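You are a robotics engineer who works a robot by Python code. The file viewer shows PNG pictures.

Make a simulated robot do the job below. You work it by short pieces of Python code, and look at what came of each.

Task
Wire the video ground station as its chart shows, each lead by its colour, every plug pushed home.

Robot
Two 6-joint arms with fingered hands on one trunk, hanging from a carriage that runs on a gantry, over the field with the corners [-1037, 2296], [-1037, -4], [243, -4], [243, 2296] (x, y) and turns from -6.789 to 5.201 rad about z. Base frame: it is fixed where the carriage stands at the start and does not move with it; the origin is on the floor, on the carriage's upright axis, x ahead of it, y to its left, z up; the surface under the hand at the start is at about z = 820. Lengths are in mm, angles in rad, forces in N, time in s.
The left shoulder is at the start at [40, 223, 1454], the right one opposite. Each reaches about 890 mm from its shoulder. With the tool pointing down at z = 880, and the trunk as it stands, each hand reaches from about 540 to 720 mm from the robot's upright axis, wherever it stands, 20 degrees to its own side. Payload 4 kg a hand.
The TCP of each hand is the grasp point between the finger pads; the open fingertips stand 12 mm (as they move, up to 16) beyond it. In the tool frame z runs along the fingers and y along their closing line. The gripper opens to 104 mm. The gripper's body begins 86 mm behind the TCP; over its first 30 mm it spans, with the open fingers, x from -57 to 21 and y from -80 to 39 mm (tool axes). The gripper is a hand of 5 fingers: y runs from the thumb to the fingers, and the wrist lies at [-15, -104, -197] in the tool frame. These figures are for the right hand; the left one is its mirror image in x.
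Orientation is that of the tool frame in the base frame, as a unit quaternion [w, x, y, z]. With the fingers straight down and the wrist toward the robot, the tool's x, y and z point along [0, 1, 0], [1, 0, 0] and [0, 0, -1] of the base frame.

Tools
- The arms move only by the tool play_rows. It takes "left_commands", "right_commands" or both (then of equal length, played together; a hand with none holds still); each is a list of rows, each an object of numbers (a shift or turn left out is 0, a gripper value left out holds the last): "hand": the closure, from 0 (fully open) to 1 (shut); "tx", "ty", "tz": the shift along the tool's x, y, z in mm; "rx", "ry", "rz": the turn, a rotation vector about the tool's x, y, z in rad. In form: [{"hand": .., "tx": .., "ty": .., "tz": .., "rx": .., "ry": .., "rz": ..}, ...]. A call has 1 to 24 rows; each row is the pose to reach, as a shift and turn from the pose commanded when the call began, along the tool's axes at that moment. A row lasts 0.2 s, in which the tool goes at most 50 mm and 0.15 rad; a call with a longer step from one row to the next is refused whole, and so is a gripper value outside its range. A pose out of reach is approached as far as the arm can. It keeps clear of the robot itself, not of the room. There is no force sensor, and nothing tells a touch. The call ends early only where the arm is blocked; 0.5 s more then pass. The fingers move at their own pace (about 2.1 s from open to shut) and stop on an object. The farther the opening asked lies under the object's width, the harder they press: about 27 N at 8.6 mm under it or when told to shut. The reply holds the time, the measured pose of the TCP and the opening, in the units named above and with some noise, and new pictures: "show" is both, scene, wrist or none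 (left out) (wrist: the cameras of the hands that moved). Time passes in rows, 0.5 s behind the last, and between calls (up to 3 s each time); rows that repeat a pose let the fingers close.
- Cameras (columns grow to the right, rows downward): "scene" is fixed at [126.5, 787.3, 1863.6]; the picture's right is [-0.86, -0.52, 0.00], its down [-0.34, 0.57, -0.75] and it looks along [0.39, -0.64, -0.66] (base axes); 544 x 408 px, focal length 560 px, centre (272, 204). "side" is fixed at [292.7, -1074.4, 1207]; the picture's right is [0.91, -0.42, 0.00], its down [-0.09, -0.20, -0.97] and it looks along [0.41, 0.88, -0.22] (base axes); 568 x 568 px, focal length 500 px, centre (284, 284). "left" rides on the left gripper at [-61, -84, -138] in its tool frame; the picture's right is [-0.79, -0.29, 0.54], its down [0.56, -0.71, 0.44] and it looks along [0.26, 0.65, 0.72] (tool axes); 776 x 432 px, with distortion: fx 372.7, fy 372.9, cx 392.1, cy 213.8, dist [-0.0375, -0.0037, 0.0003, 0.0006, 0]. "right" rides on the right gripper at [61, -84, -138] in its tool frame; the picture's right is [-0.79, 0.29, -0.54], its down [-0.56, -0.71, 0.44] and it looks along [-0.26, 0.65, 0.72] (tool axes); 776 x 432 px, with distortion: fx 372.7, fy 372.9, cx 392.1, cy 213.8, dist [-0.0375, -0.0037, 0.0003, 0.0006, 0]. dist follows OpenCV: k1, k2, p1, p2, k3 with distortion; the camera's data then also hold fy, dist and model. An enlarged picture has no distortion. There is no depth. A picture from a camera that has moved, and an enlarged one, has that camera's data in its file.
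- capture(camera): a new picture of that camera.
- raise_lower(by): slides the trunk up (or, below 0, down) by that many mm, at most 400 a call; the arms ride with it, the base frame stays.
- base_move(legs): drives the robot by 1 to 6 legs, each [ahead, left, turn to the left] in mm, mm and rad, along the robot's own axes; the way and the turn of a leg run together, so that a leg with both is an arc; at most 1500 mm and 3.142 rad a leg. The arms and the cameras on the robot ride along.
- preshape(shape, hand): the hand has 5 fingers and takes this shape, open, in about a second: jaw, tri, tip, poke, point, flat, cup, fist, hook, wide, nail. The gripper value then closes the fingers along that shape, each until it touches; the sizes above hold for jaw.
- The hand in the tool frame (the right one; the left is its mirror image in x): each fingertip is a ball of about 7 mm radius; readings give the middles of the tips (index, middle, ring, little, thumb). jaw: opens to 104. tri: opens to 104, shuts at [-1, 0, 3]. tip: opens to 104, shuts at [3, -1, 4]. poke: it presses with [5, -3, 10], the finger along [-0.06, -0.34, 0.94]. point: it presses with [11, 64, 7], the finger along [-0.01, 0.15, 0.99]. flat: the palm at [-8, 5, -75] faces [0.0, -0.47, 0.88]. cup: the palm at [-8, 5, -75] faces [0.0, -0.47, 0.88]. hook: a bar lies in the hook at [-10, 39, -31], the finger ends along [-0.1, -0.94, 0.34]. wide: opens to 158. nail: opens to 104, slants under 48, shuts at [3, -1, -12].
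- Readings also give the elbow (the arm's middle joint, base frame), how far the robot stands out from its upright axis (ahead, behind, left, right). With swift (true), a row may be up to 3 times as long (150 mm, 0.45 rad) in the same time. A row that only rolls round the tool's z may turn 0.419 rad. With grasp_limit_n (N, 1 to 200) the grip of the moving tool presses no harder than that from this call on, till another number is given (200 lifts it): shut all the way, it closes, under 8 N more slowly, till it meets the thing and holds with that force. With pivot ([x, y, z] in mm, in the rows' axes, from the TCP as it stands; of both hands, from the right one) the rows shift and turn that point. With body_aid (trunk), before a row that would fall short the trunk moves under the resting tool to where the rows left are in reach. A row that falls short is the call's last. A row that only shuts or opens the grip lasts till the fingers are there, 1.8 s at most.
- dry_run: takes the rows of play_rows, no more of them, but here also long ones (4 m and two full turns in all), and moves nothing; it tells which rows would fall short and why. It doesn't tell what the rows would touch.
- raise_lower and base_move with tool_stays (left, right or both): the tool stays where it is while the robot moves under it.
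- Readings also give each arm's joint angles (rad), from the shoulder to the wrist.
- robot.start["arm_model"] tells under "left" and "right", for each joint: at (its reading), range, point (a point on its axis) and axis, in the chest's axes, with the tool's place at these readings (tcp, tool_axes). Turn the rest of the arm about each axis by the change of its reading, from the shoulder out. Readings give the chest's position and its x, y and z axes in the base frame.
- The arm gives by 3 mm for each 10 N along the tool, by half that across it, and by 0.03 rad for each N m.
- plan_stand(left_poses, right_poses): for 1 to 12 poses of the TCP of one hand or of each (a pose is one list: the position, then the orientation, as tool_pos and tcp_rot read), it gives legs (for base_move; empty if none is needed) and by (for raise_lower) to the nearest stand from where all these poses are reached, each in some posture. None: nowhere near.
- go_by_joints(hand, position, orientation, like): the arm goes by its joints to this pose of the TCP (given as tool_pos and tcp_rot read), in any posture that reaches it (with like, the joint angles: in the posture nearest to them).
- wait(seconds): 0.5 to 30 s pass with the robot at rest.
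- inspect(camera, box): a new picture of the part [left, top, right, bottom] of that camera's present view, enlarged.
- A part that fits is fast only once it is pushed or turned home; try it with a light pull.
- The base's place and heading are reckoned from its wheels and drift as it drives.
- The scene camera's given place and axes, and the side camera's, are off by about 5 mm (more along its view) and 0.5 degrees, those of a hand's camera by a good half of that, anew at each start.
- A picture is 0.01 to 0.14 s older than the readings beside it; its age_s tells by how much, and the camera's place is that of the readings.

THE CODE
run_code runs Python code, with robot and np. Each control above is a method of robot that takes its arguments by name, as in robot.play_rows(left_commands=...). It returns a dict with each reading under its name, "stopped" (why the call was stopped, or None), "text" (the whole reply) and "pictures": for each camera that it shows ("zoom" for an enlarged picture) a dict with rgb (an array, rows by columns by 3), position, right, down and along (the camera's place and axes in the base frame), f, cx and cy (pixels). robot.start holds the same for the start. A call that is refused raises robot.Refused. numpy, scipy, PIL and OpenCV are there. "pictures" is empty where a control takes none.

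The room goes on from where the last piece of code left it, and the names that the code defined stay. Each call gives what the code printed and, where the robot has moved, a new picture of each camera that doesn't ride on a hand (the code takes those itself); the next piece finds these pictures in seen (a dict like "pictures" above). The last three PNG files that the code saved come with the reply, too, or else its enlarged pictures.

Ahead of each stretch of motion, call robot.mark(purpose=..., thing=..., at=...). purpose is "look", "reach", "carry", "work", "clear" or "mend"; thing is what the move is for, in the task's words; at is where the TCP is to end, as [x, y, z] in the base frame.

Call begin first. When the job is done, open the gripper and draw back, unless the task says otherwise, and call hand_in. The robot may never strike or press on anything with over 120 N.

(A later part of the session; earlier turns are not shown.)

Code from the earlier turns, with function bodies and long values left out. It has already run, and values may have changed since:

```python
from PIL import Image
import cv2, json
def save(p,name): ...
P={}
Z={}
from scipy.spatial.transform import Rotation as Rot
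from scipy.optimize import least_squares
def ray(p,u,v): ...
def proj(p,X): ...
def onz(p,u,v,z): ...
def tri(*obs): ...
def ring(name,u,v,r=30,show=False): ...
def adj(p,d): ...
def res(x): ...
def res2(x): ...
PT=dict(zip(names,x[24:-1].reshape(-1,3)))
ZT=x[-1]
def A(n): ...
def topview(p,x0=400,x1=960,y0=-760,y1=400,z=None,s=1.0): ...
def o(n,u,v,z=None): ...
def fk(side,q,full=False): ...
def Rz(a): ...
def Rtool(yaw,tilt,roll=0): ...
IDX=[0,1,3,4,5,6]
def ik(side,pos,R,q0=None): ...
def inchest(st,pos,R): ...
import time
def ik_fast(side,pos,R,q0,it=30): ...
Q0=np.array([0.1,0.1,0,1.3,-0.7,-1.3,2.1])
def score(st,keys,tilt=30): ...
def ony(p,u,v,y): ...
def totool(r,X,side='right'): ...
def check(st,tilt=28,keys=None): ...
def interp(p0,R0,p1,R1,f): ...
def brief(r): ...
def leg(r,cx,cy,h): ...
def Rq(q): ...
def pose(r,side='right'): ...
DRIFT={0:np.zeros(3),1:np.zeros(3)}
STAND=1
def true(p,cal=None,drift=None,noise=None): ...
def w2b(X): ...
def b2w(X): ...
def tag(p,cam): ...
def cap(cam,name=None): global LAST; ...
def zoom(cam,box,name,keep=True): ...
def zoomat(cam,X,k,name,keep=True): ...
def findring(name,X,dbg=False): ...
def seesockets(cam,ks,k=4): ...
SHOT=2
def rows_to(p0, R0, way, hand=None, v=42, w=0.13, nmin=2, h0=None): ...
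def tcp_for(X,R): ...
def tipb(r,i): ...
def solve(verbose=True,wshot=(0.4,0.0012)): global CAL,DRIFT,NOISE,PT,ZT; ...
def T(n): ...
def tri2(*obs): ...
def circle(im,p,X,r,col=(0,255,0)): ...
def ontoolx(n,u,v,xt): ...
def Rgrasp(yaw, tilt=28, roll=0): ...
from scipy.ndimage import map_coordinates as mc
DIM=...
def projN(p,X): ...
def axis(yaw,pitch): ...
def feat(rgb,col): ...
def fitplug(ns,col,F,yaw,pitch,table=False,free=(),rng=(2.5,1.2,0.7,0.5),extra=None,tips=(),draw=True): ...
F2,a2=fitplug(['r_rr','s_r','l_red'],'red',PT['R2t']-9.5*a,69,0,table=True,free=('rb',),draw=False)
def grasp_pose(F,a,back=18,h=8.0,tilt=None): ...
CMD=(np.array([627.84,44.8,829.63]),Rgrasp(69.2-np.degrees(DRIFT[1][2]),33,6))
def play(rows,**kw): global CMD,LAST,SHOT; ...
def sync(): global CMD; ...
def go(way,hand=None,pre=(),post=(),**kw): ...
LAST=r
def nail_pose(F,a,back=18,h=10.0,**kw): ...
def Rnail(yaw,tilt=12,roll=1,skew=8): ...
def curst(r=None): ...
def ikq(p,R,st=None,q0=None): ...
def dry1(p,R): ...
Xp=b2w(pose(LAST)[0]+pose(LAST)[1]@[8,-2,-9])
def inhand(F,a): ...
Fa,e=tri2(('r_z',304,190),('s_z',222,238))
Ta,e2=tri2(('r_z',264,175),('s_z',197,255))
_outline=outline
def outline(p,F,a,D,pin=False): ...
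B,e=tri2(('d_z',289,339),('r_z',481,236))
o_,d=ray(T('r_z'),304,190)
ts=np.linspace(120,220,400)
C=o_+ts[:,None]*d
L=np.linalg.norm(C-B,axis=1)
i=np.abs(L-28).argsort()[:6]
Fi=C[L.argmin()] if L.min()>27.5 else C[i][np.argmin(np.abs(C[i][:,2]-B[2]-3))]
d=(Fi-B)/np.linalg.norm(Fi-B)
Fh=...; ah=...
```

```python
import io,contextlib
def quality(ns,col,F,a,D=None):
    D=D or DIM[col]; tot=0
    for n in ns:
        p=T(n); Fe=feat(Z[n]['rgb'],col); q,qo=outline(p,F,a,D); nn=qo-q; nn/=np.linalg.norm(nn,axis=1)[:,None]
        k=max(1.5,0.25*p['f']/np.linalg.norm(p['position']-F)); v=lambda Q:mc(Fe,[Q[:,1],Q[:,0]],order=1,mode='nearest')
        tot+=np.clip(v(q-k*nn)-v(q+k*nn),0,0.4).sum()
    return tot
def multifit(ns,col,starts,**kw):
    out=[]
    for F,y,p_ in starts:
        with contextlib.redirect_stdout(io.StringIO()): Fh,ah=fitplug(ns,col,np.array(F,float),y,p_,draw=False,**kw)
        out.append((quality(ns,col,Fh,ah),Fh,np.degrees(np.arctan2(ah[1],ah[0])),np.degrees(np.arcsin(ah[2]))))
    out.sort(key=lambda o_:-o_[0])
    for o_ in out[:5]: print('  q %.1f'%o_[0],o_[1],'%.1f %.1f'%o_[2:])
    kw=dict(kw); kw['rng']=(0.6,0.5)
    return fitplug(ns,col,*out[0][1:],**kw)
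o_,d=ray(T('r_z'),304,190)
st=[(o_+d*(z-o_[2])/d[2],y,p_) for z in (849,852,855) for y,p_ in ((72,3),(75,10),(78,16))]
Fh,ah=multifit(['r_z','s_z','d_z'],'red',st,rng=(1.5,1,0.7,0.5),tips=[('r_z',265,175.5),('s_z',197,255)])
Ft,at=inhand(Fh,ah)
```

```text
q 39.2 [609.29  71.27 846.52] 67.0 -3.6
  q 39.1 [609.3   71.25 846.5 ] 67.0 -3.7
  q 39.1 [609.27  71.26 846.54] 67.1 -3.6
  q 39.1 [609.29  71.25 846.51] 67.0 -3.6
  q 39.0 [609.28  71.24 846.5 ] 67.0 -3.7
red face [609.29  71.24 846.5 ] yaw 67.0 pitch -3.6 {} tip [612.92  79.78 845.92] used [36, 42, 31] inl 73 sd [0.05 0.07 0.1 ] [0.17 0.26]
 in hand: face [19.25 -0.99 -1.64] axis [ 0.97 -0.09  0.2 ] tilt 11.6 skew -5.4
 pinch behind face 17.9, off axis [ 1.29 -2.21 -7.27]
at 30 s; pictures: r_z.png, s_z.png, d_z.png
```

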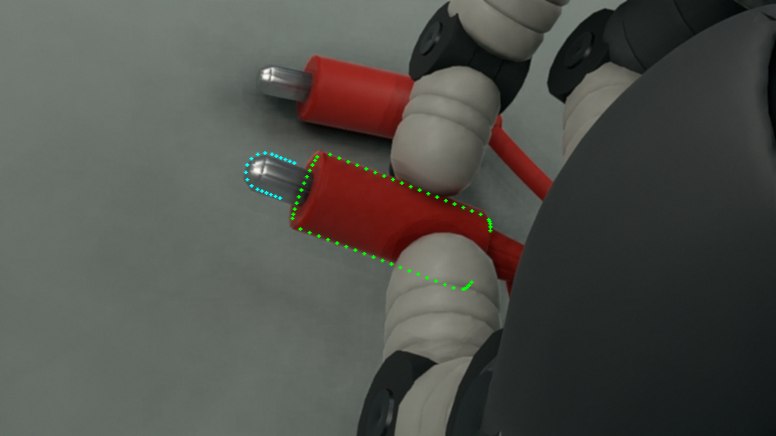

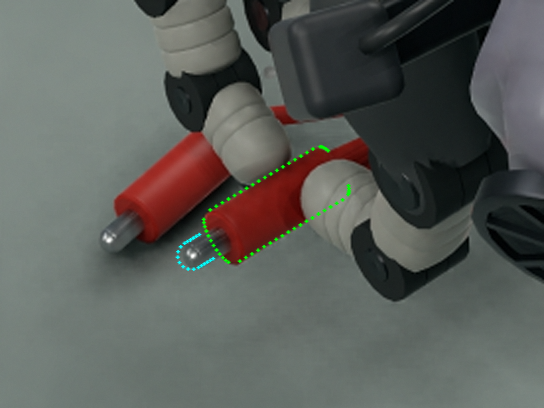

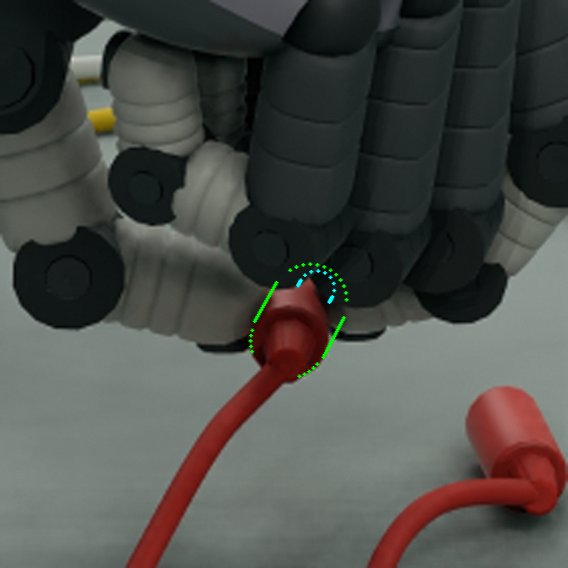

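```python
PG=np.array([3.4,-1.5,-10.])
def sc1(st,X,yaw,tilt,rolls,skew=4):
    best=(-9,None,None)
    for roll in rolls:
        R=Rnail(yaw,tilt,roll,skew); q,e,mg=ik_fast('right',*inchest(st,np.array(X)-R@PG,R),Q0,40)
        if e>2e-3: v=-e
        else:
            el=fk('right',q,True)[2][3]
            v=min(mg.min(),(q[3]-0.35)*0.6,abs(q[5])*0.6,max((-150-el[1])/150,(el[0]-150)/200))
        if v>best[0]: best=(v,roll,q)
        if v>0.3: break
    return best
JOB={'12V':([815,135,864],0,9,[20,30,40]),'R1':([631,45,826],86,22,[0]),'R1up':([631,45,860],86,22,[0]),'POWER':([815,-3,864],0,22,[10,20,30]),
'W1':([724,203,826],-19,22,[0]),'W2':([711,165,826],-19,24,[0]),'Y1':([697,291,826],9,22,[0]),'Y2':([703,252,826],9,22,[0]),
'VIDEO':([815,-127,864],0,22,[10,20,30,0]),'OUT':([815,-285,864],0,22,[10,20,30,0,-10]),'IN':([815,-365,864],0,22,[10,20,30,0,-10]),'AV2':([815,-625,864],0,24,[10,20,0,-10])}
t0=time.time(); GR=[]
for cx in [120,180,235]:
  for cy in [0,100,200,280,360,440]:
    for h in [0,0.21,0.4,0.6,0.8]:
      for cz in [1300,1362]:
        st=(cx,cy,h,cz); GR.append((st,{k:sc1(st,*v)[0] for k,v in JOB.items()}))
print(time.time()-t0)
def top(ks,n=5):
    print(ks)
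    for st,d in sorted(GR,key=lambda g:-min(g[1][k] for k in ks))[:n]: print('  ',st,{k:round(float(v),2) for k,v in d.items() if v>0.05})
top(['12V','R1','R1up','POWER']); top(['12V','R1','R1up','POWER','W1','W2']); top(['W1','W2','Y1','Y2','OUT','IN','VIDEO']); top(['W1','W2','OUT']); top(['AV2'],3); top(['Y1','Y2','VIDEO','IN'])
```

```text
55.07275581359863
['12V', 'R1', 'R1up', 'POWER']
   (120, 100, 0.6, 1362) {'12V': 0.38, 'R1': 0.49, 'R1up': 0.55, 'POWER': 0.46, 'Y2': 0.09, 'VIDEO': 0.5, 'OUT': 0.56, 'IN': 0.48}
   (180, 360, 0.21, 1362) {'12V': 0.44, 'R1': 0.38, 'R1up': 0.4, 'POWER': 0.5, 'W1': 0.14, 'VIDEO': 0.41}
   (235, 440, 0, 1362) {'12V': 0.38, 'R1': 0.43, 'R1up': 0.44, 'POWER': 0.47, 'VIDEO': 0.31}
   (180, 440, 0, 1300) {'12V': 0.36, 'R1': 0.53, 'R1up': 0.55, 'POWER': 0.41, 'W1': 0.09, 'W2': 0.11, 'VIDEO': 0.22}
   (180, 360, 0, 1300) {'12V': 0.36, 'R1': 0.6, 'R1up': 0.51, 'POWER': 0.42, 'VIDEO': 0.36}
['12V', 'R1', 'R1up', 'POWER', 'W1', 'W2']
   (120, 440, 0.21, 1300) {'12V': 0.32, 'R1': 0.36, 'R1up': 0.32, 'POWER': 0.36, 'W1': 0.32, 'W2': 0.38, 'Y2': 0.1, 'VIDEO': 0.11}
   (120, 360, 0.4, 1362) {'12V': 0.38, 'R1': 0.26, 'R1up': 0.25, 'POWER': 0.44, 'W1': 0.36, 'W2': 0.4, 'Y2': 0.18, 'VIDEO': 0.31}
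   (180, 440, 0.21, 1362) {'12V': 0.45, 'R1': 0.27, 'R1up': 0.25, 'POWER': 0.46, 'W1': 0.23, 'W2': 0.35, 'VIDEO': 0.26}
   (120, 280, 0.6, 1362) {'12V': 0.35, 'R1': 0.23, 'R1up': 0.24, 'POWER': 0.56, 'W1': 0.26, 'W2': 0.26, 'Y1': 0.11, 'Y2': 0.26, 'VIDEO': 0.54, 'OUT': 0.26}
   (120, 280, 0.4, 1362) {'12V': 0.34, 'R1': 0.39, 'R1up': 0.42, 'POWER': 0.45, 'W1': 0.23, 'W2': 0.25, 'Y1': 0.08, 'Y2': 0.08, 'VIDEO': 0.41, 'OUT': 0.08}
['W1', 'W2', 'Y1', 'Y2', 'OUT', 'IN', 'VIDEO']
   (120, 200, 0.8, 1362) {'12V': 0.39, 'R1': 0.27, 'R1up': 0.14, 'POWER': 0.39, 'W1': 0.16, 'W2': 0.14, 'Y1': 0.25, 'Y2': 0.36, 'VIDEO': 0.33, 'OUT': 0.34, 'IN': 0.31}
   (120, 200, 0.6, 1362) {'12V': 0.36, 'R1': 0.38, 'R1up': 0.42, 'POWER': 0.49, 'W1': 0.18, 'W2': 0.22, 'Y1': 0.14, 'Y2': 0.13, 'VIDEO': 0.59, 'OUT': 0.45, 'IN': 0.26}
   (120, 200, 0.6, 1300) {'12V': 0.27, 'R1': 0.45, 'R1up': 0.37, 'POWER': 0.3, 'W1': 0.12, 'W2': 0.11, 'Y1': 0.11, 'Y2': 0.11, 'VIDEO': 0.48, 'OUT': 0.54, 'IN': 0.45}
   (120, 280, 0.6, 1300) {'12V': 0.35, 'POWER': 0.39, 'W1': 0.1, 'W2': 0.1, 'Y1': 0.05, 'Y2': 0.23, 'VIDEO': 0.53, 'OUT': 0.45, 'IN': 0.07}
   (180, 100, 0.8, 1362) {'12V': 0.38, 'R1': 0.42, 'R1up': 0.41, 'POWER': 0.32, 'W2': 0.07, 'Y1': 0.11, 'Y2': 0.07, 'VIDEO': 0.33, 'OUT': 0.17, 'IN': 0.06}
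['W1', 'W2', 'OUT']
   (120, 280, 0.6, 1362) {'12V': 0.35, 'R1': 0.23, 'R1up': 0.24, 'POWER': 0.56, 'W1': 0.26, 'W2': 0.26, 'Y1': 0.11, 'Y2': 0.26, 'VIDEO': 0.54, 'OUT': 0.26}
   (120, 280, 0.4, 1300) {'12V': 0.3, 'R1': 0.44, 'R1up': 0.44, 'POWER': 0.45, 'W1': 0.22, 'W2': 0.22, 'Y2': 0.06, 'VIDEO': 0.54, 'OUT': 0.31}
   (180, 280, 0.6, 1362) {'12V': 0.34, 'R1': 0.21, 'R1up': 0.1, 'POWER': 0.49, 'W1': 0.2, 'W2': 0.21, 'Y2': 0.05, 'VIDEO': 0.41, 'OUT': 0.48, 'IN': 0.27}
   (180, 360, 0.6, 1362) {'12V': 0.33, 'POWER': 0.45, 'W1': 0.2, 'W2': 0.22, 'Y1': 0.19, 'Y2': 0.36, 'VIDEO': 0.4, 'OUT': 0.27}
   (180, 360, 0.4, 1300) {'12V': 0.28, 'POWER': 0.43, 'W1': 0.18, 'W2': 0.2, 'VIDEO': 0.66, 'OUT': 0.36}
['AV2']
   (235, 0, 0.21, 1300) {'VIDEO': 0.11, 'OUT': 0.38, 'IN': 0.41, 'AV2': 0.51}
   (235, 0, 0.4, 1362) {'12V': 0.08, 'POWER': 0.1, 'VIDEO': 0.31, 'OUT': 0.46, 'IN': 0.55, 'AV2': 0.46}
   (235, 0, 0.4, 1300) {'POWER': 0.1, 'VIDEO': 0.29, 'OUT': 0.32, 'IN': 0.39, 'AV2': 0.45}
['Y1', 'Y2', 'VIDEO', 'IN']
   (120, 200, 0.8, 1362) {'12V': 0.39, 'R1': 0.27, 'R1up': 0.14, 'POWER': 0.39, 'W1': 0.16, 'W2': 0.14, 'Y1': 0.25, 'Y2': 0.36, 'VIDEO': 0.33, 'OUT': 0.34, 'IN': 0.31}
   (120, 100, 0.8, 1362) {'12V': 0.34, 'R1': 0.44, 'R1up': 0.49, 'POWER': 0.36, 'W2': 0.07, 'Y1': 0.2, 'Y2': 0.24, 'VIDEO': 0.35, 'OUT': 0.37, 'IN': 0.34}
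   (120, 200, 0.6, 1362) {'12V': 0.36, 'R1': 0.38, 'R1up': 0.42, 'POWER': 0.49, 'W1': 0.18, 'W2': 0.22, 'Y1': 0.14, 'Y2': 0.13, 'VIDEO': 0.59, 'OUT': 0.45, 'IN': 0.26}
   (120, 200, 0.6, 1300) {'12V': 0.27, 'R1': 0.45, 'R1up': 0.37, 'POWER': 0.3, 'W1': 0.12, 'W2': 0.11, 'Y1': 0.11, 'Y2': 0.11, 'VIDEO': 0.48, 'OUT': 0.54, 'IN': 0.45}
   (180, 100, 0.8, 1362) {'12V': 0.38, 'R1': 0.42, 'R1up': 0.41, 'POWER': 0.32, 'W2': 0.07, 'Y1': 0.11, 'Y2': 0.07, 'VIDEO': 0.33, 'OUT': 0.17, 'IN': 0.06}
at 30 s; pictures: none, as the robot has not moved
```

```python
for h in [0.6,0.65,0.7]: print(h,{k:round(float(sc1((120,215,h,1362),*v)[0]),2) for k,v in JOB.items()})
q=np.array(LAST['right_joint angles'])
for h in np.linspace(0.21,0.66,4):
    q,e,m,el=ikq(*CMD,st=(121,217,h,1362),q0=q); print(round(h,2),q[IDX],round(e,3),round(m,2),el)
r=robot.base_move(legs=[[0,0,0.45]],tool_stays='right'); LAST=r; brief(r); sync()
STAND=2; DRIFT[2]=DRIFT[1].copy(); SHOT+=1
seesockets('right',['5V','12V','POWER','SOUND','VIDEO']); cap('right','right')
```

```text
0.6 {'12V': 0.35, 'R1': 0.35, 'R1up': 0.39, 'POWER': 0.5, 'W1': 0.2, 'W2': 0.25, 'Y1': 0.15, 'Y2': 0.08, 'VIDEO': 0.58, 'OUT': 0.42, 'IN': 0.2, 'AV2': -0.84}
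0.65 {'12V': 0.33, 'R1': 0.33, 'R1up': 0.36, 'POWER': 0.48, 'W1': 0.21, 'W2': 0.24, 'Y1': 0.14, 'Y2': 0.14, 'VIDEO': 0.56, 'OUT': 0.44, 'IN': 0.23, 'AV2': -0.83}
0.7 {'12V': 0.31, 'R1': 0.3, 'R1up': 0.29, 'POWER': 0.47, 'W1': 0.2, 'W2': 0.2, 'Y1': 0.1, 'Y2': 0.23, 'VIDEO': 0.46, 'OUT': 0.46, 'IN': 0.25, 'AV2': -0.62}
0.21 [-0.14 -0.19  1.78 -0.52 -1.07  0.8 ] 0.0 0.21 [  23.07 -158.61 -338.95]
0.36 [-0.25 -0.03  1.88 -0.46 -1.12  0.99] 0.001 0.37 [ -15.82 -212.23 -340.71]
0.51 [-0.39  0.14  1.96 -0.41 -1.16  1.23] 0.001 0.54 [ -63.   -270.23 -326.31]
0.66 [-0.58  0.31  2.02 -0.37 -1.18  1.52] 0.001 0.49 [-112.85 -329.26 -290.97]
t 34.4 stopped None pos [601.1, 49.4, 841.3] rot [-0.039, 0.856, 0.511, 0.06] open 5.6 
 tips [6.8, 9.2, -12.0] [0.4, -12.3, -13.2] q [-0.588, 0.333, 0.0, 2.032, -0.354, -1.175, 1.524] base [118.7, 219.1, 0.654] chest [121.1, 216.8, 1361.7]
r15_POWER px [389.11  23.21] radius 10.11 quality 0.65 off [3.51 0.12]
r15_SOUND px [388.41 122.56] radius 10.12 quality 1.00 off [2.98 0.3 ]
r15_VIDEO px [384.33 205.66] radius 10.09 quality 1.00 off [2.45 0.55]
at 34 s; pictures: scene, side, right.png
```

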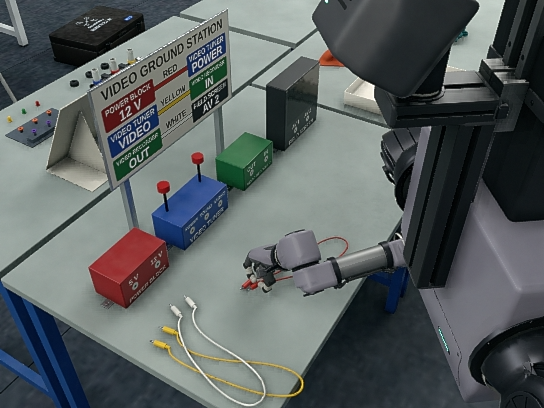

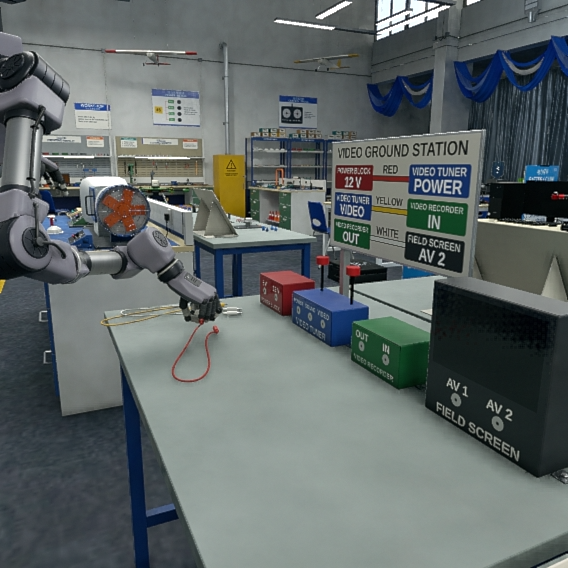

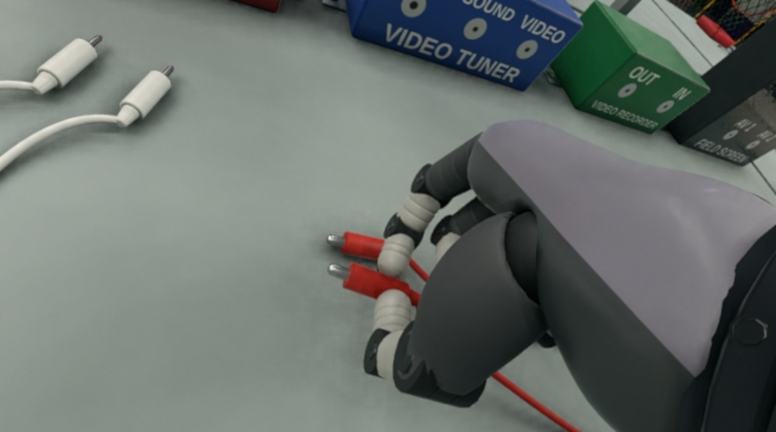

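```python
seesockets('right',['OUT','IN','AV1','AV2']); solve(False); print(DRIFT)
def insert_pose(Ft,at,X,roll,yaw=0,pitch=0):
    # tool pose that puts the plug's face at X (true place), its axis along +x, rolled about the plug
    at=np.array(at)/np.linalg.norm(at); y=np.array([0,1.,0])-at*at[1]; y/=np.linalg.norm(y); z=np.cross(at,y)
    R=Rz(np.radians(yaw)-DRIFT[STAND][2])@Rot.from_rotvec([0,-np.radians(pitch),0]).as_matrix()@Rtool(0,0,roll)@np.array([at,y,z])
    return w2b(X)-R@Ft,R
Ft=np.array([20.5,-3.8,-6.5]); at=np.array([0.98,-0.12,0.15])
pi_,Ri=insert_pose(Ft,at,PT['12V']-[9.3+14,0,0],25); print(pi_,ikq(pi_,Ri))
m=interp(*CMD,pi_,Ri,0.2); m2=interp(*CMD,pi_,Ri,0.7)
robot.mark(purpose='carry',thing='red lead, plug for 12 V',at=pi_.tolist())
r=go([(m[0]+[-8,0,45],m[1]),(m2[0]+[0,8,40],m2[1]),(pi_,Ri)],v=28,w=0.11)
def views(X,kr=4,kd=14,ks=14):
    zoomat('right',X,kr,'r_z'); zoomat('side',X,kd,'d_z'); zoomat('scene',X,ks,'s_z')
views(PT['12V']-[18,0,0])
```

```text
r15_OUT px [375.42 226.5 ] radius 10.17 quality 1.00 off [1.9  1.06]
r15_IN px [372.74 227.01] radius 10.18 quality 1.00 off [2.11 1.4 ]
r15_AV1 px [577.11 223.68] radius 10.17 quality 0.98 off [2.38 1.98]
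r15_AV2 px [670.29 221.84] radius 10.17 quality 1.00 off [2.53 2.26]
{0: array([0., 0., 0.]), 1: array([ 0.72,  1.02, -0.  ]), 2: array([-0.29,  2.33, -0.  ])}
[792.38 134.95 854.61] (array([ 0.31,  0.36,  0.  ,  1.34,  0.13, -1.73,  2.3 ]), np.float64(6.894534905147967e-05), np.float64(0.27223930761808846), array([ 166.16, -343.76, -298.02]))
12 rows
t 37.3 stopped None pos [793.5, 135.1, 855.9] rot [-0.209, 0.973, -0.073, 0.062] open 5.6 
 tips [6.8, 9.2, -12.0] [0.4, -12.3, -13.2] q [0.305, 0.363, 0.0, 1.34, 0.127, -1.74, 2.299] base [118.7, 219.2, 0.654] chest [121.1, 216.8, 1361.7]
 measured - commanded [1.12 0.15 1.29] [-0.25 -0.15  0.16]
at 37 s; pictures: scene, side, r_z.png, d_z.png, s_z.png
```

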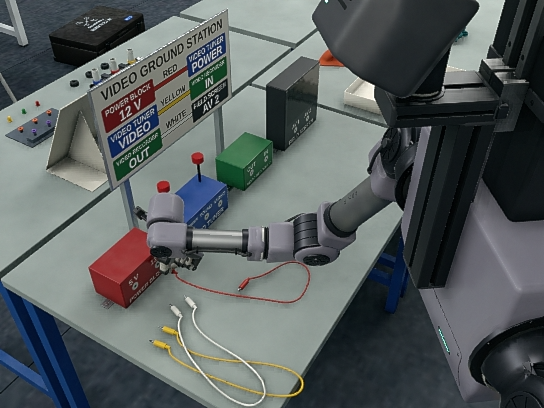

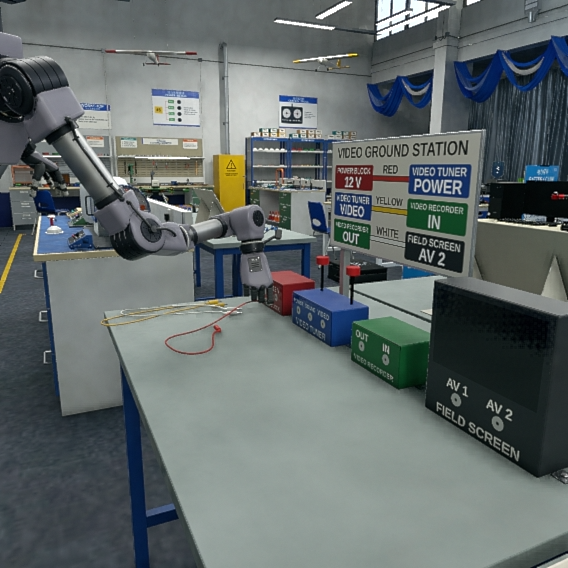

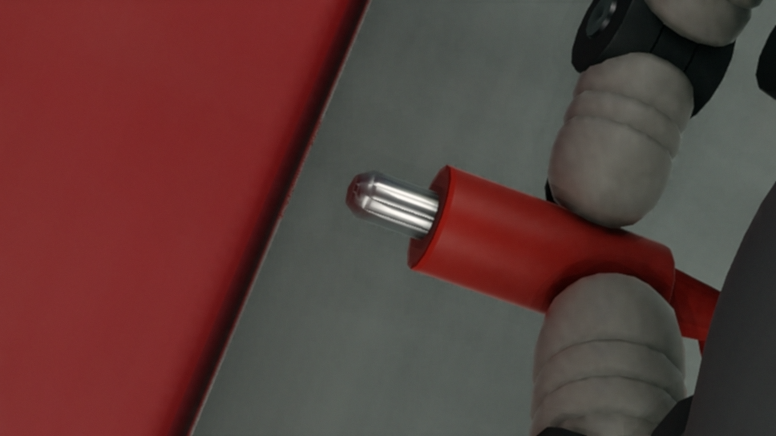

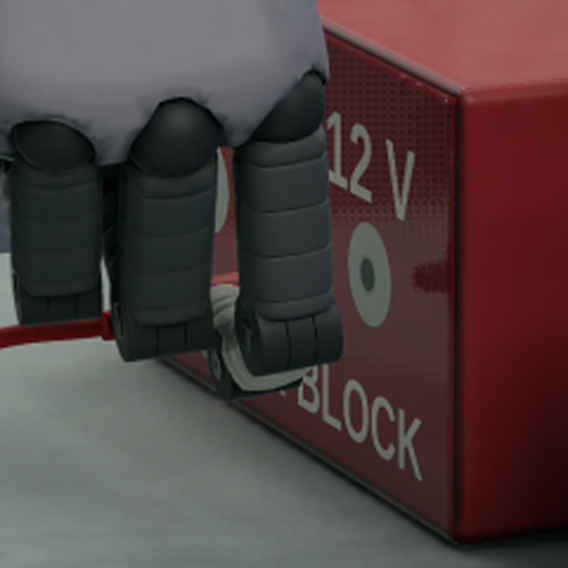

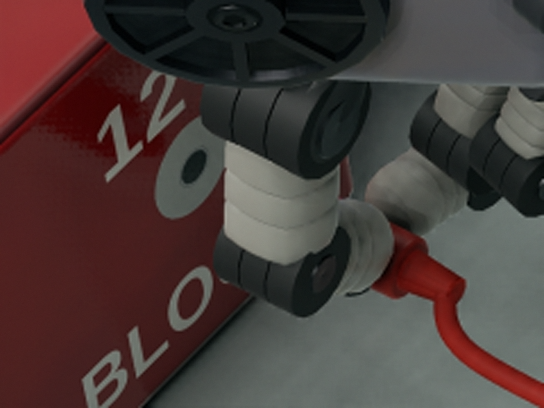

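```python
p,R=pose(LAST)
F0=b2w(p+R@Ft); a0=Rz(DRIFT[STAND][2])@R@at; print(F0,a0)
print('on table, hand camera only'); 
Fa,aa=fitplug(['r_z0'],'red',F2,69,0,table=True,free=('rb','Lb'),draw=False)
print('now, hand camera only')
for rb in (5.85,6.0):
    DIM['red']['rb']=rb
    Fh,ah=multifit(['r_z'],'red',[(F0+[0,0,dz],0,pt) for dz in (-3,2) for pt in (-5,5)],rng=(2.5,1.2,0.7,0.4),tips=[('r_z',376,200)]); inhand(Fh,ah)
DIM['red']['rb']=5.85
for roll in (10,5,0,-5):
    pp,RR=insert_pose(Ft,at,PT['12V'],roll); q,e,m,el=ikq(pp,RR); print(roll,q[IDX],round(e,3),round(m,2),dry1(pp,RR))
```

```text
[812.86 134.79 865.21] [1. 0. 0.]
on table, hand camera only
red face [601.51  80.01 825.86] yaw 71.8 pitch -0.0 {'rb': np.float64(5.99), 'Lb': np.float64(28.2)} tip [604.42  88.85 825.86] used [41] inl 32 sd [0.06 0.06 0.1 ] [0.25 0.17]
now, hand camera only
  q 15.4 [812.97 132.88 861.34] 2.0 2.5
  q 15.4 [812.94 132.88 861.4 ] 2.1 3.1
  q 15.4 [812.83 132.87 861.22] 2.2 4.2
  q 14.9 [812.04 132.35 856.17] -0.8 -23.4
red face [812.89 132.92 861.58] yaw 2.4 pitch 4.4 {} tip [822.15 133.32 862.29] used [40] inl 30 sd [0.11 0.06 0.72] [0.31 2.32]
 in hand: face [20.52 -0.61 -3.95] axis [ 0.98 -0.19  0.1 ] tilt 5.7 skew -10.8
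 pinch behind face 17.2, off axis [-0.08 -4.14 -6.94]
  q 14.4 [811.95 132.59 856.8 ] 2.2 6.2
  q 14.4 [811.94 132.59 856.76] 2.2 6.1
  q 14.4 [811.96 132.58 856.82] 2.2 6.1
  q 14.1 [811.48 132.35 854.6 ] 0.9 -7.1
red face [811.94 132.57 856.71] yaw 2.2 pitch 5.9 {} tip [821.18 132.93 857.67] used [37] inl 29 sd [0.09 0.04 0.54] [0.19 1.07]
 in hand: face [19.2   1.84  0.17] axis [ 0.98 -0.19  0.07] tilt 4.2 skew -11.2
 pinch behind face 15.5, off axis [ -0.4   -6.39 -11.64]
10 [ 0.49  0.25  1.02 -0.22 -1.72  2.25] 0.0 0.29 every row is in reach
5 [ 0.52  0.22  0.94 -0.33 -1.71  2.26] 0.0 0.29 every row is in reach
0 [ 0.56  0.19  0.85 -0.43 -1.71  2.27] 0.0 0.3 every row is in reach
-5 [ 0.6   0.17  0.74 -0.52 -1.7   2.3 ] 0.0 0.31 every row is in reach
at 37 s; pictures: scene, side, r_z.png
```

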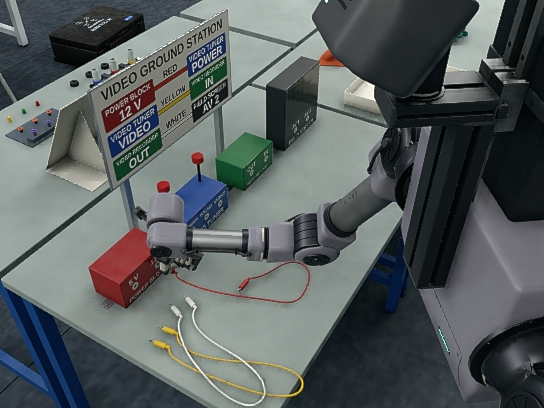

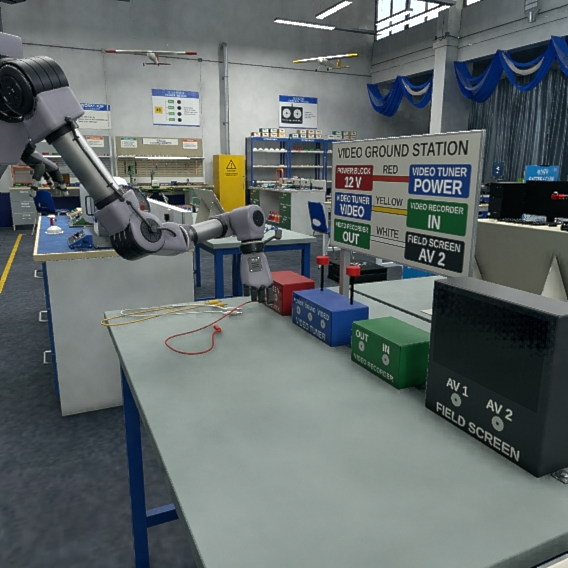

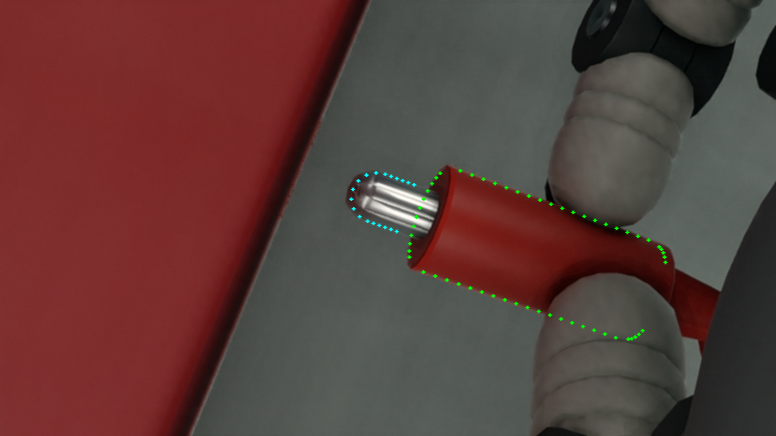

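```python
Ft=np.array([20.8,-2.0,-6.2]); at=np.array([0.98,-0.17,0.11])
pi_,Ri=insert_pose(Ft,at,PT['12V']-[9.3+10,0,0],-3)
off=pose(LAST)[0]-CMD[0]
r=go([(pi_-off*0.5,Ri)],w=0.11)
views(PT['12V']-[18,0,0],kd=18)
```

```text
6 rows
t 38.9 stopped None pos [795.7, 133.1, 855.8] rot [0.032, 0.994, -0.084, 0.057] open 5.5 
 tips [6.8, 8.7, -11.4] [0.4, -12.3, -13.2] q [0.555, 0.169, 0.0, 0.845, -0.45, -1.796, 2.304] base [118.7, 219.2, 0.654] chest [121.0, 216.9, 1361.7]
 measured - commanded [ 0.32 -0.05  1.14] [-0.13  0.11 -0.09]
at 39 s; pictures: scene, side, r_z.png, d_z.png, s_z.png
```

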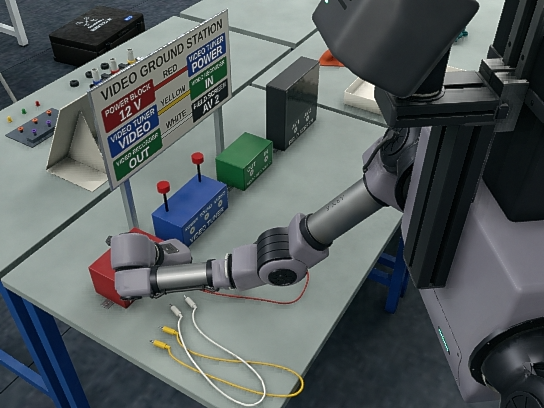

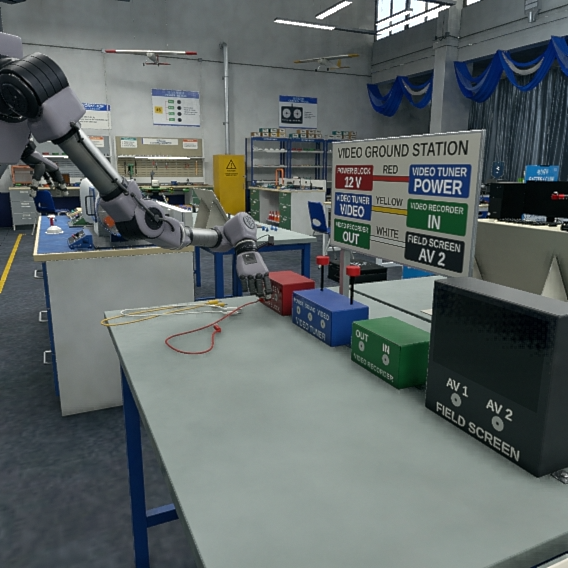

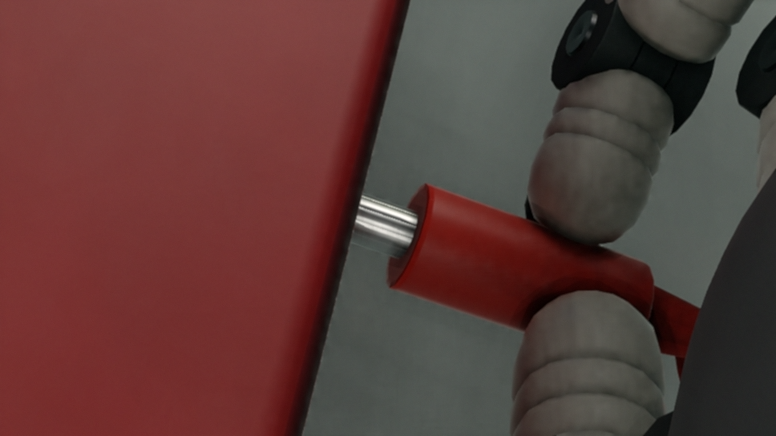

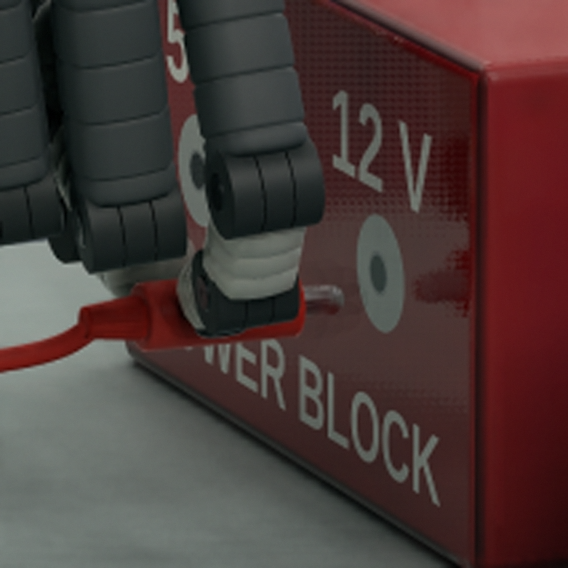

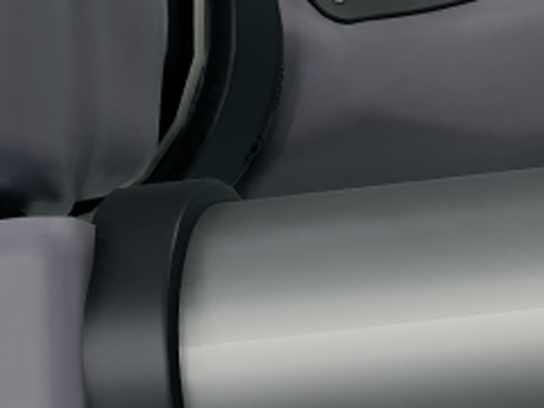

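```python
def marks(L):
    return lambda F,a,D: np.concatenate([(projN(T(n),F+a*s)-[u,v])/sg for n,u,v,s,sg in L])
DIM['red'].update(rb=5.9,Lp=9.5)
p,R=pose(LAST); F0=b2w(p+R@Ft); print(F0)
zoomat('side',PT['12V']-[20,0,0],24,'d_t',False)
im=Z['d_t']['rgb'].astype(float); Image.fromarray(np.clip((im/255)**0.7*255*1.15,0,255).astype('u1')).save('d_tb.png')
Fh,ah=fitplug(['r_z','d_z'],'red',F0,0,0,rng=(2.5,1.2,0.7,0.5),extra=marks([('d_z',329,300,6.75,1.5),('d_z',82,322,-38,2)]))
Ft,at=inhand(Fh,ah); print('ring in side view',findring('d_z',PT['12V']))
```

```text
[815.52 134.42 864.31]
red face [818.8  134.06 860.79] yaw 0.3 pitch -0.9 {} tip [828.3  134.11 860.64] used [29, 43] inl 45 sd [0.05 0.07 0.05] [0.26 0.17]
 in hand: face [23.65 -2.4  -2.33] axis [ 0.98 -0.18  0.12] tilt 7.1 skew -10.3
 pinch behind face 20.9, off axis [ 0.37 -3.11 -7.38]
ring in side view (array([379.87, 272.93]), np.float64(10.12141149836103), np.float64(0.9833333333333333), array([0.56, 0.58]))
at 39 s; pictures: d_tb.png, r_z.png, d_z.png
```

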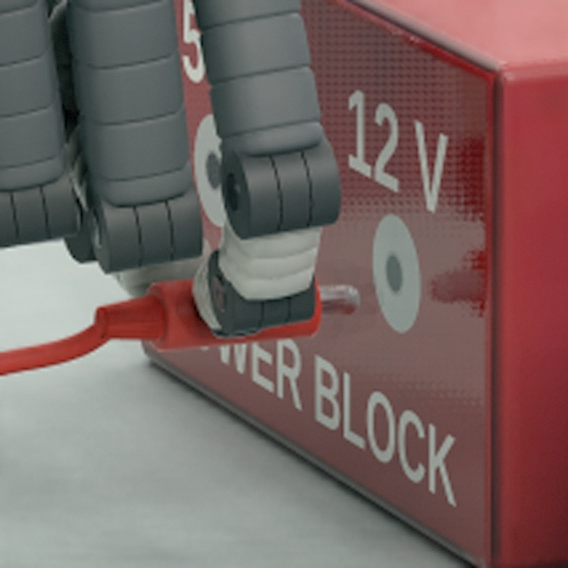

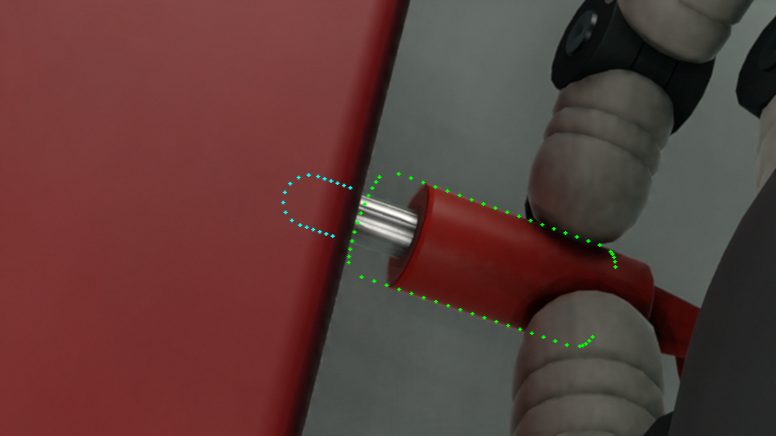

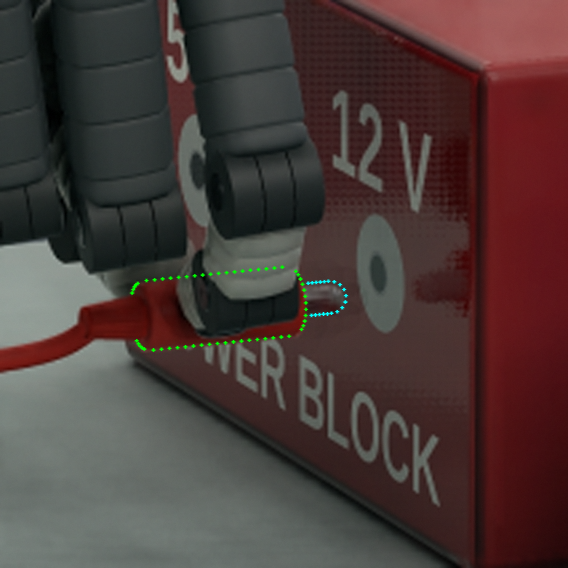

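```python
for k in PT:
    if len(k)==6: print(k,PT[k],end='; ')
p=cap('right','rfull'); tp=true(p); im=cv2.resize(p['rgb'],None,fx=2,fy=2,interpolation=cv2.INTER_CUBIC)
for k in PT:
    if (PT[k]-tp['position'])@tp['along']>20:
        u,v=proj(tp,PT[k])*2+0.5
        if 0<u<1552 and 0<v<864: cv2.drawMarker(im,(int(u),int(v)),(0,255,0),0,9,1); cv2.putText(im,k,(int(u)+5,int(v)-5),0,0.45,(255,255,0),1)
Image.fromarray(im).save('rfull.png')
im=Z['d_t']['rgb'].copy()
for i in (0,4): circle(im,T('d_t'),b2w(tipb(LAST,i)),7)
Image.fromarray(im).save('d_tb.png')
```

```text
redFRb [837.    95.91 820.41]; redFRt [836.2   96.39 907.42]; redBRt [933.68  96.34 906.6 ]; redBLt [933.53 252.64 906.72]; redFLt [836.38 253.34 906.73]; bluFLb [836.8   32.57 820.11]; bluFLt [836.49  32.04 902.55]; bluFRt [ 836.87 -163.53  902.38]; bluFRb [ 837.02 -164.12  820.43]; bluBRt [ 933.29 -163.82  902.49]; bluBLt [932.62  32.97 902.44]; grnFLt [ 836.45 -247.49  901.64]; grnFRt [ 836.01 -404.13  902.36]; grnFRb [ 836.7  -405.46  820.58]; grnFLb [ 836.69 -246.95  820.15]; scrFLt [ 836.52 -478.54 1037.1 ]; scrFLb [ 836.02 -478.24  820.6 ]; scrFRb [ 838.09 -693.75  820.27];
at 39 s; pictures: rfull.png, d_tb.png
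```

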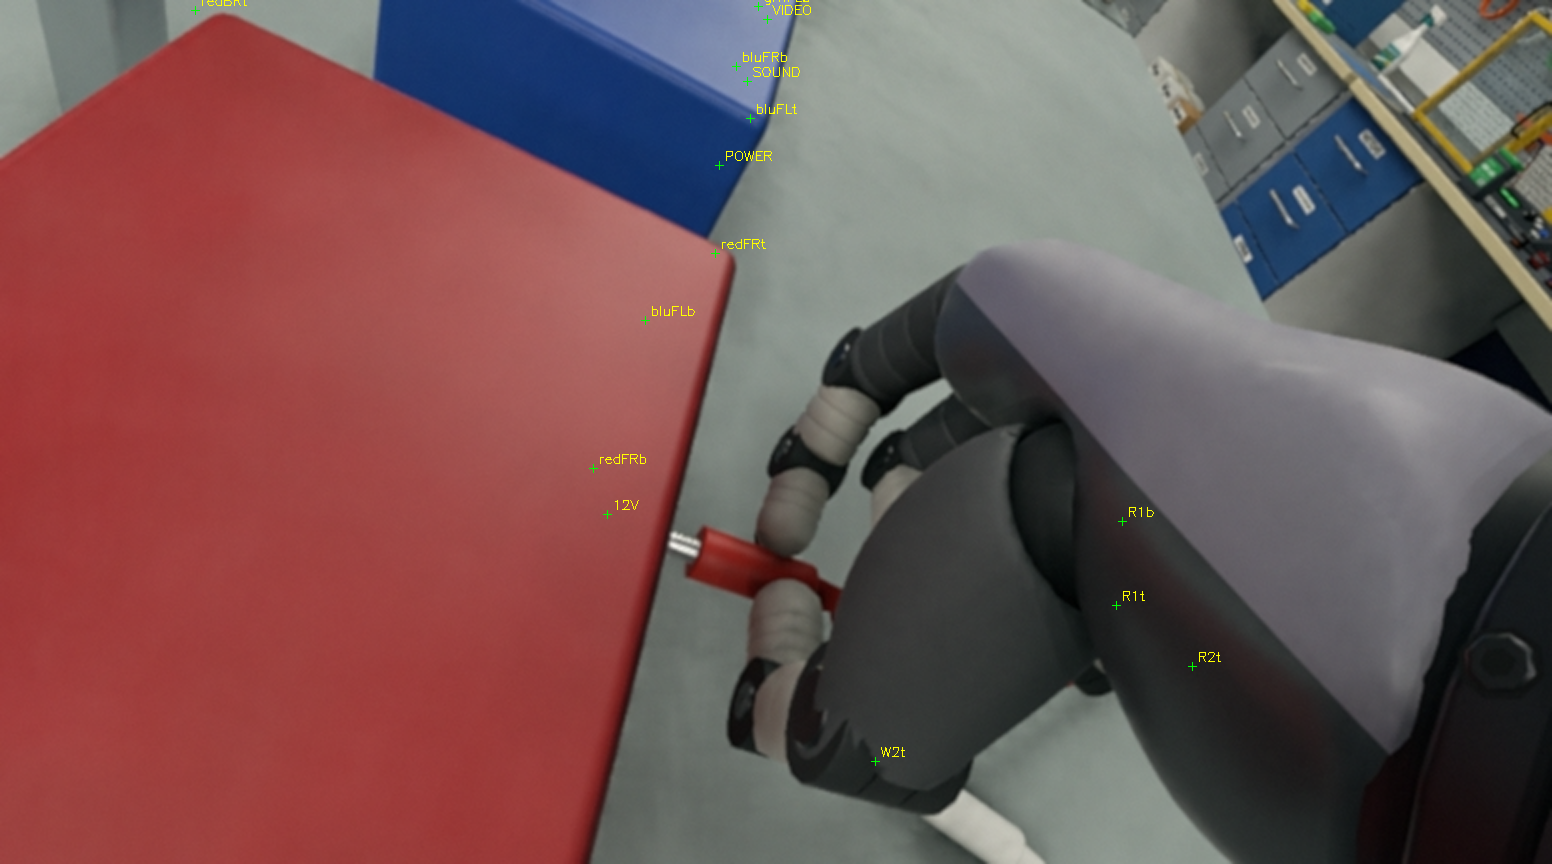

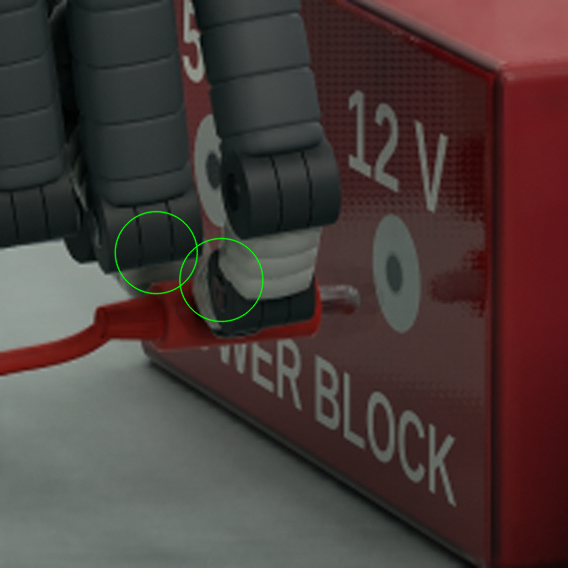

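```python
BOX={'red':np.array([835,935,95,255,908.]),'blue':np.array([835,935,-165,34,904.]),'green':np.array([835,935,-405.5,-246,903.]),'black':np.array([835,900,-695,-477,1038.])}; RHO=2.5
EDGES=[('x0','z1'),('x1','z1'),('y0','z1'),('y1','z1'),('x0','y0'),('x0','y1'),('x1','y0'),('x1','y1')]
NRM={'x0':np.array([-1.,0,0]),'x1':np.array([1.,0,0]),'y0':np.array([0,-1.,0]),'y1':np.array([0,1.,0]),'z1':np.array([0,0,1.])}
def inner(b,e,rho):
    lo=np.array([b[0]+rho,b[2]+rho,ZT]); hi=np.array([b[1]-rho,b[3]-rho,b[4]-rho]); A_=lo.copy();B_=hi.copy()
    for f in e:
        i='xyz'.index(f[0]); A_[i]=B_[i]=(lo,hi)[int(f[1])][i]
    return A_,B_
def boxcol(c,name):
    R_,G_,B_=c.T; s=R_+G_+B_+10
    return {'red':(R_-G_)/s>0.13,'blue':(B_-R_)/s>0.12,'green':(G_-R_)/s>0.09,'black':s<230}[name]
def hidden(o_,X,skip):
    for k,b in BOX.items():
        if k==skip: continue
        lo=np.array([b[0],b[2],ZT])-1; hi=np.array([b[1],b[3],b[4]])+1; d=X-o_; t1=(lo-o_)/d; t2=(hi-o_)/d
        if max(np.minimum(t1,t2).max(),0)<min(np.maximum(t1,t2).min(),1): return True
    return False
def findedges(n,p=None,rng=3.0,boxes=None,maxd=1e9):
    p=p or T(n); im=cv2.GaussianBlur(Z[n]['rgb'].astype('f4'),(0,0),0.7); H,W=im.shape[:2]; out=[]; o_=p['position']
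    for name in boxes or BOX:
        for e in EDGES:
            A_,B_=inner(BOX[name],e,RHO); vis=[(o_-A_)@NRM[f]-RHO for f in e]
            if vis[0]*vis[1]>0 or min(abs(vis[0]),abs(vis[1]))<6: continue
            L=np.linalg.norm(B_-A_); u=(B_-A_)/L
            for s in np.linspace(6,L-6,int(L/7)):
                C=A_+u*s; m=np.cross(u,C-o_); m/=np.linalg.norm(m); m*=np.sign(m@(NRM[e[0]]+NRM[e[1]])); X=C+RHO*m
                dep=(X-o_)@p['along']
                if dep<30 or dep>maxd or np.linalg.norm(X-o_)/dep>1.7 or hidden(o_,X,name): continue
                q=proj(p,X); t=proj(p,X+u*0.5)-q; t/=np.linalg.norm(t); nn=np.array([-t[1],t[0]]); k=(proj(p,X+m*0.5)-q)@nn*2; nn*=np.sign(k); k=abs(k)
                hw=rng*k+5; tt=np.arange(-hw,hw,0.25); Q=q+tt[:,None]*nn
                if Q[:,0].min()<2 or Q[:,0].max()>W-3 or Q[:,1].min()<2 or Q[:,1].max()>H-3: continue
                V=np.stack([mc(im[...,c],[Q[:,1],Q[:,0]],order=1) for c in range(3)],1); ins=boxcol(V,name)
                if not ins[:6].all() or ins[-6:].any(): continue
                j=np.nonzero(ins)[0].max(); g=np.r_[np.zeros(4),np.linalg.norm(V[8:]-V[:-8],axis=1),np.zeros(4)]; w=np.abs(np.arange(len(g))-j)<=max(8,2.5*k)
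                i=(g*w).argmax()
                if g[i]<18: continue
                ii=np.arange(max(0,i-4),min(len(g),i+5)); ww=np.clip(g[ii]-0.7*g[i],0,None); E=q+(tt[ii]@ww/ww.sum())*nn
                out.append((name,e,E[0],E[1],m,k))
    return out
def rays(p,UV):
    UV=np.asarray(UV,float)
    if p.get('dist') is not None:
        xy=cv2.undistortPoints(UV[:,None],np.array([[p['f'],0,p['cx']],[0,p['fy'],p['cy']],[0,0,1]]),np.array(p['dist']))[:,0]
    else: xy=(UV-[p['cx'],p['cy']])/p['f']
    return np.c_[xy,np.ones(len(xy))]@np.array([p['right'],p['down'],p['along']])
def edgeres(p,Ed,box=None,rho=None):
    box=box or BOX; rho=RHO if rho is None else rho; D_=rays(p,[(e[2],e[3]) for e in Ed]); c={}
    for e in Ed:
        if e[:2] not in c: c[e[:2]]=inner(box[e[0]],e[1],rho)
    AB=np.array([c[e[:2]] for e in Ed]); M=np.cross(AB[:,1]-AB[:,0],D_); M/=np.linalg.norm(M,axis=1)[:,None]; M*=np.sign((M*np.array([e[4] for e in Ed])).sum(1))[:,None]
    return ((p['position']-AB[:,0])*M).sum(1)-rho
for cam,X,k,n in [('scene',[880,-340,870],6,'sE1'),('scene',[860,-585,930],4,'sE2'),('side',[880,170,870],7,'dE0'),('side',[880,-65,870],6,'dE1'),('side',[880,-325,870],6,'dE2'),('side',[860,-585,930],2.6,'dE3')]: zoomat(cam,X,k,n,False)
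Z['l0']=tag(dict(P['left']),'left'); Z['l0'].update(stand=0,shot=0)
EP=['l_box','s_box','d_box1','d_box2','s_box2','r_box','sE1','sE2','dE0','dE1','dE2','dE3']
def TN(n): p=Z[n]; return true(p,noise=NOISE.get((p['cam'],p['shot'])))
for rng in (4,1.5):
    ED={n:findedges(n,TN(n),rng) for n in EP}; ED={n:e for n,e in ED.items() if e}; TP={n:TN(n) for n in ED}
    b0=np.r_[np.concatenate(list(BOX.values())),RHO]
    def f(x):
        bx=dict(zip(BOX,x[:20].reshape(4,5))); r_=np.concatenate([edgeres(TP[n],ED[n],bx,x[20])/0.3 for n in ED])
        return np.r_[np.sign(r_)*np.sqrt(np.log1p(r_**2)),(x-b0)/10,(x[:20:5]-x[:20:5].mean())/0.1]
    s=least_squares(f,b0); BOX=dict(zip(BOX,s.x[:20].reshape(4,5))); RHO=s.x[20]
    print(BOX,RHO,{n:(len(ED[n]),round(float(np.median(np.abs(edgeres(TP[n],ED[n])))),2)) for n in ED})
```

```text
{'red': array([835.43, 934.43,  95.25, 254.19, 908.6 ]), 'blue': array([ 835.36,  934.45, -164.73,   34.09,  903.53]), 'green': array([ 835.59,  934.51, -404.8 , -245.96,  903.5 ]), 'black': array([ 835.45,  904.99, -693.72, -476.65, 1038.44])} 2.4062974004123467 {'l_box': (79, 0.23), 's_box': (116, 0.12), 'd_box1': (91, 0.18), 'd_box2': (59, 0.08), 's_box2': (127, 0.14), 'r_box': (52, 0.25), 'sE1': (61, 0.1), 'sE2': (75, 0.1), 'dE0': (56, 0.09), 'dE1': (83, 0.15), 'dE2': (46, 0.12), 'dE3': (53, 0.08)}
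{'red': array([835.37, 934.43,  95.25, 254.18, 908.6 ]), 'blue': array([ 835.28,  934.45, -164.74,   34.09,  903.52]), 'green': array([ 835.56,  934.5 , -404.79, -245.96,  903.5 ]), 'black': array([ 835.4 ,  905.03, -693.6 , -476.72, 1038.38])} 2.3977484625458945 {'l_box': (79, 0.24), 's_box': (119, 0.11), 'd_box1': (89, 0.18), 'd_box2': (58, 0.08), 's_box2': (129, 0.12), 'r_box': (53, 0.27), 'sE1': (63, 0.09), 'sE2': (76, 0.1), 'dE0': (57, 0.09), 'dE1': (83, 0.15), 'dE2': (47, 0.12), 'dE3': (52, 0.07)}
at 39 s; pictures: 276_zoom.png, 278_zoom.png, 280_zoom.png
```

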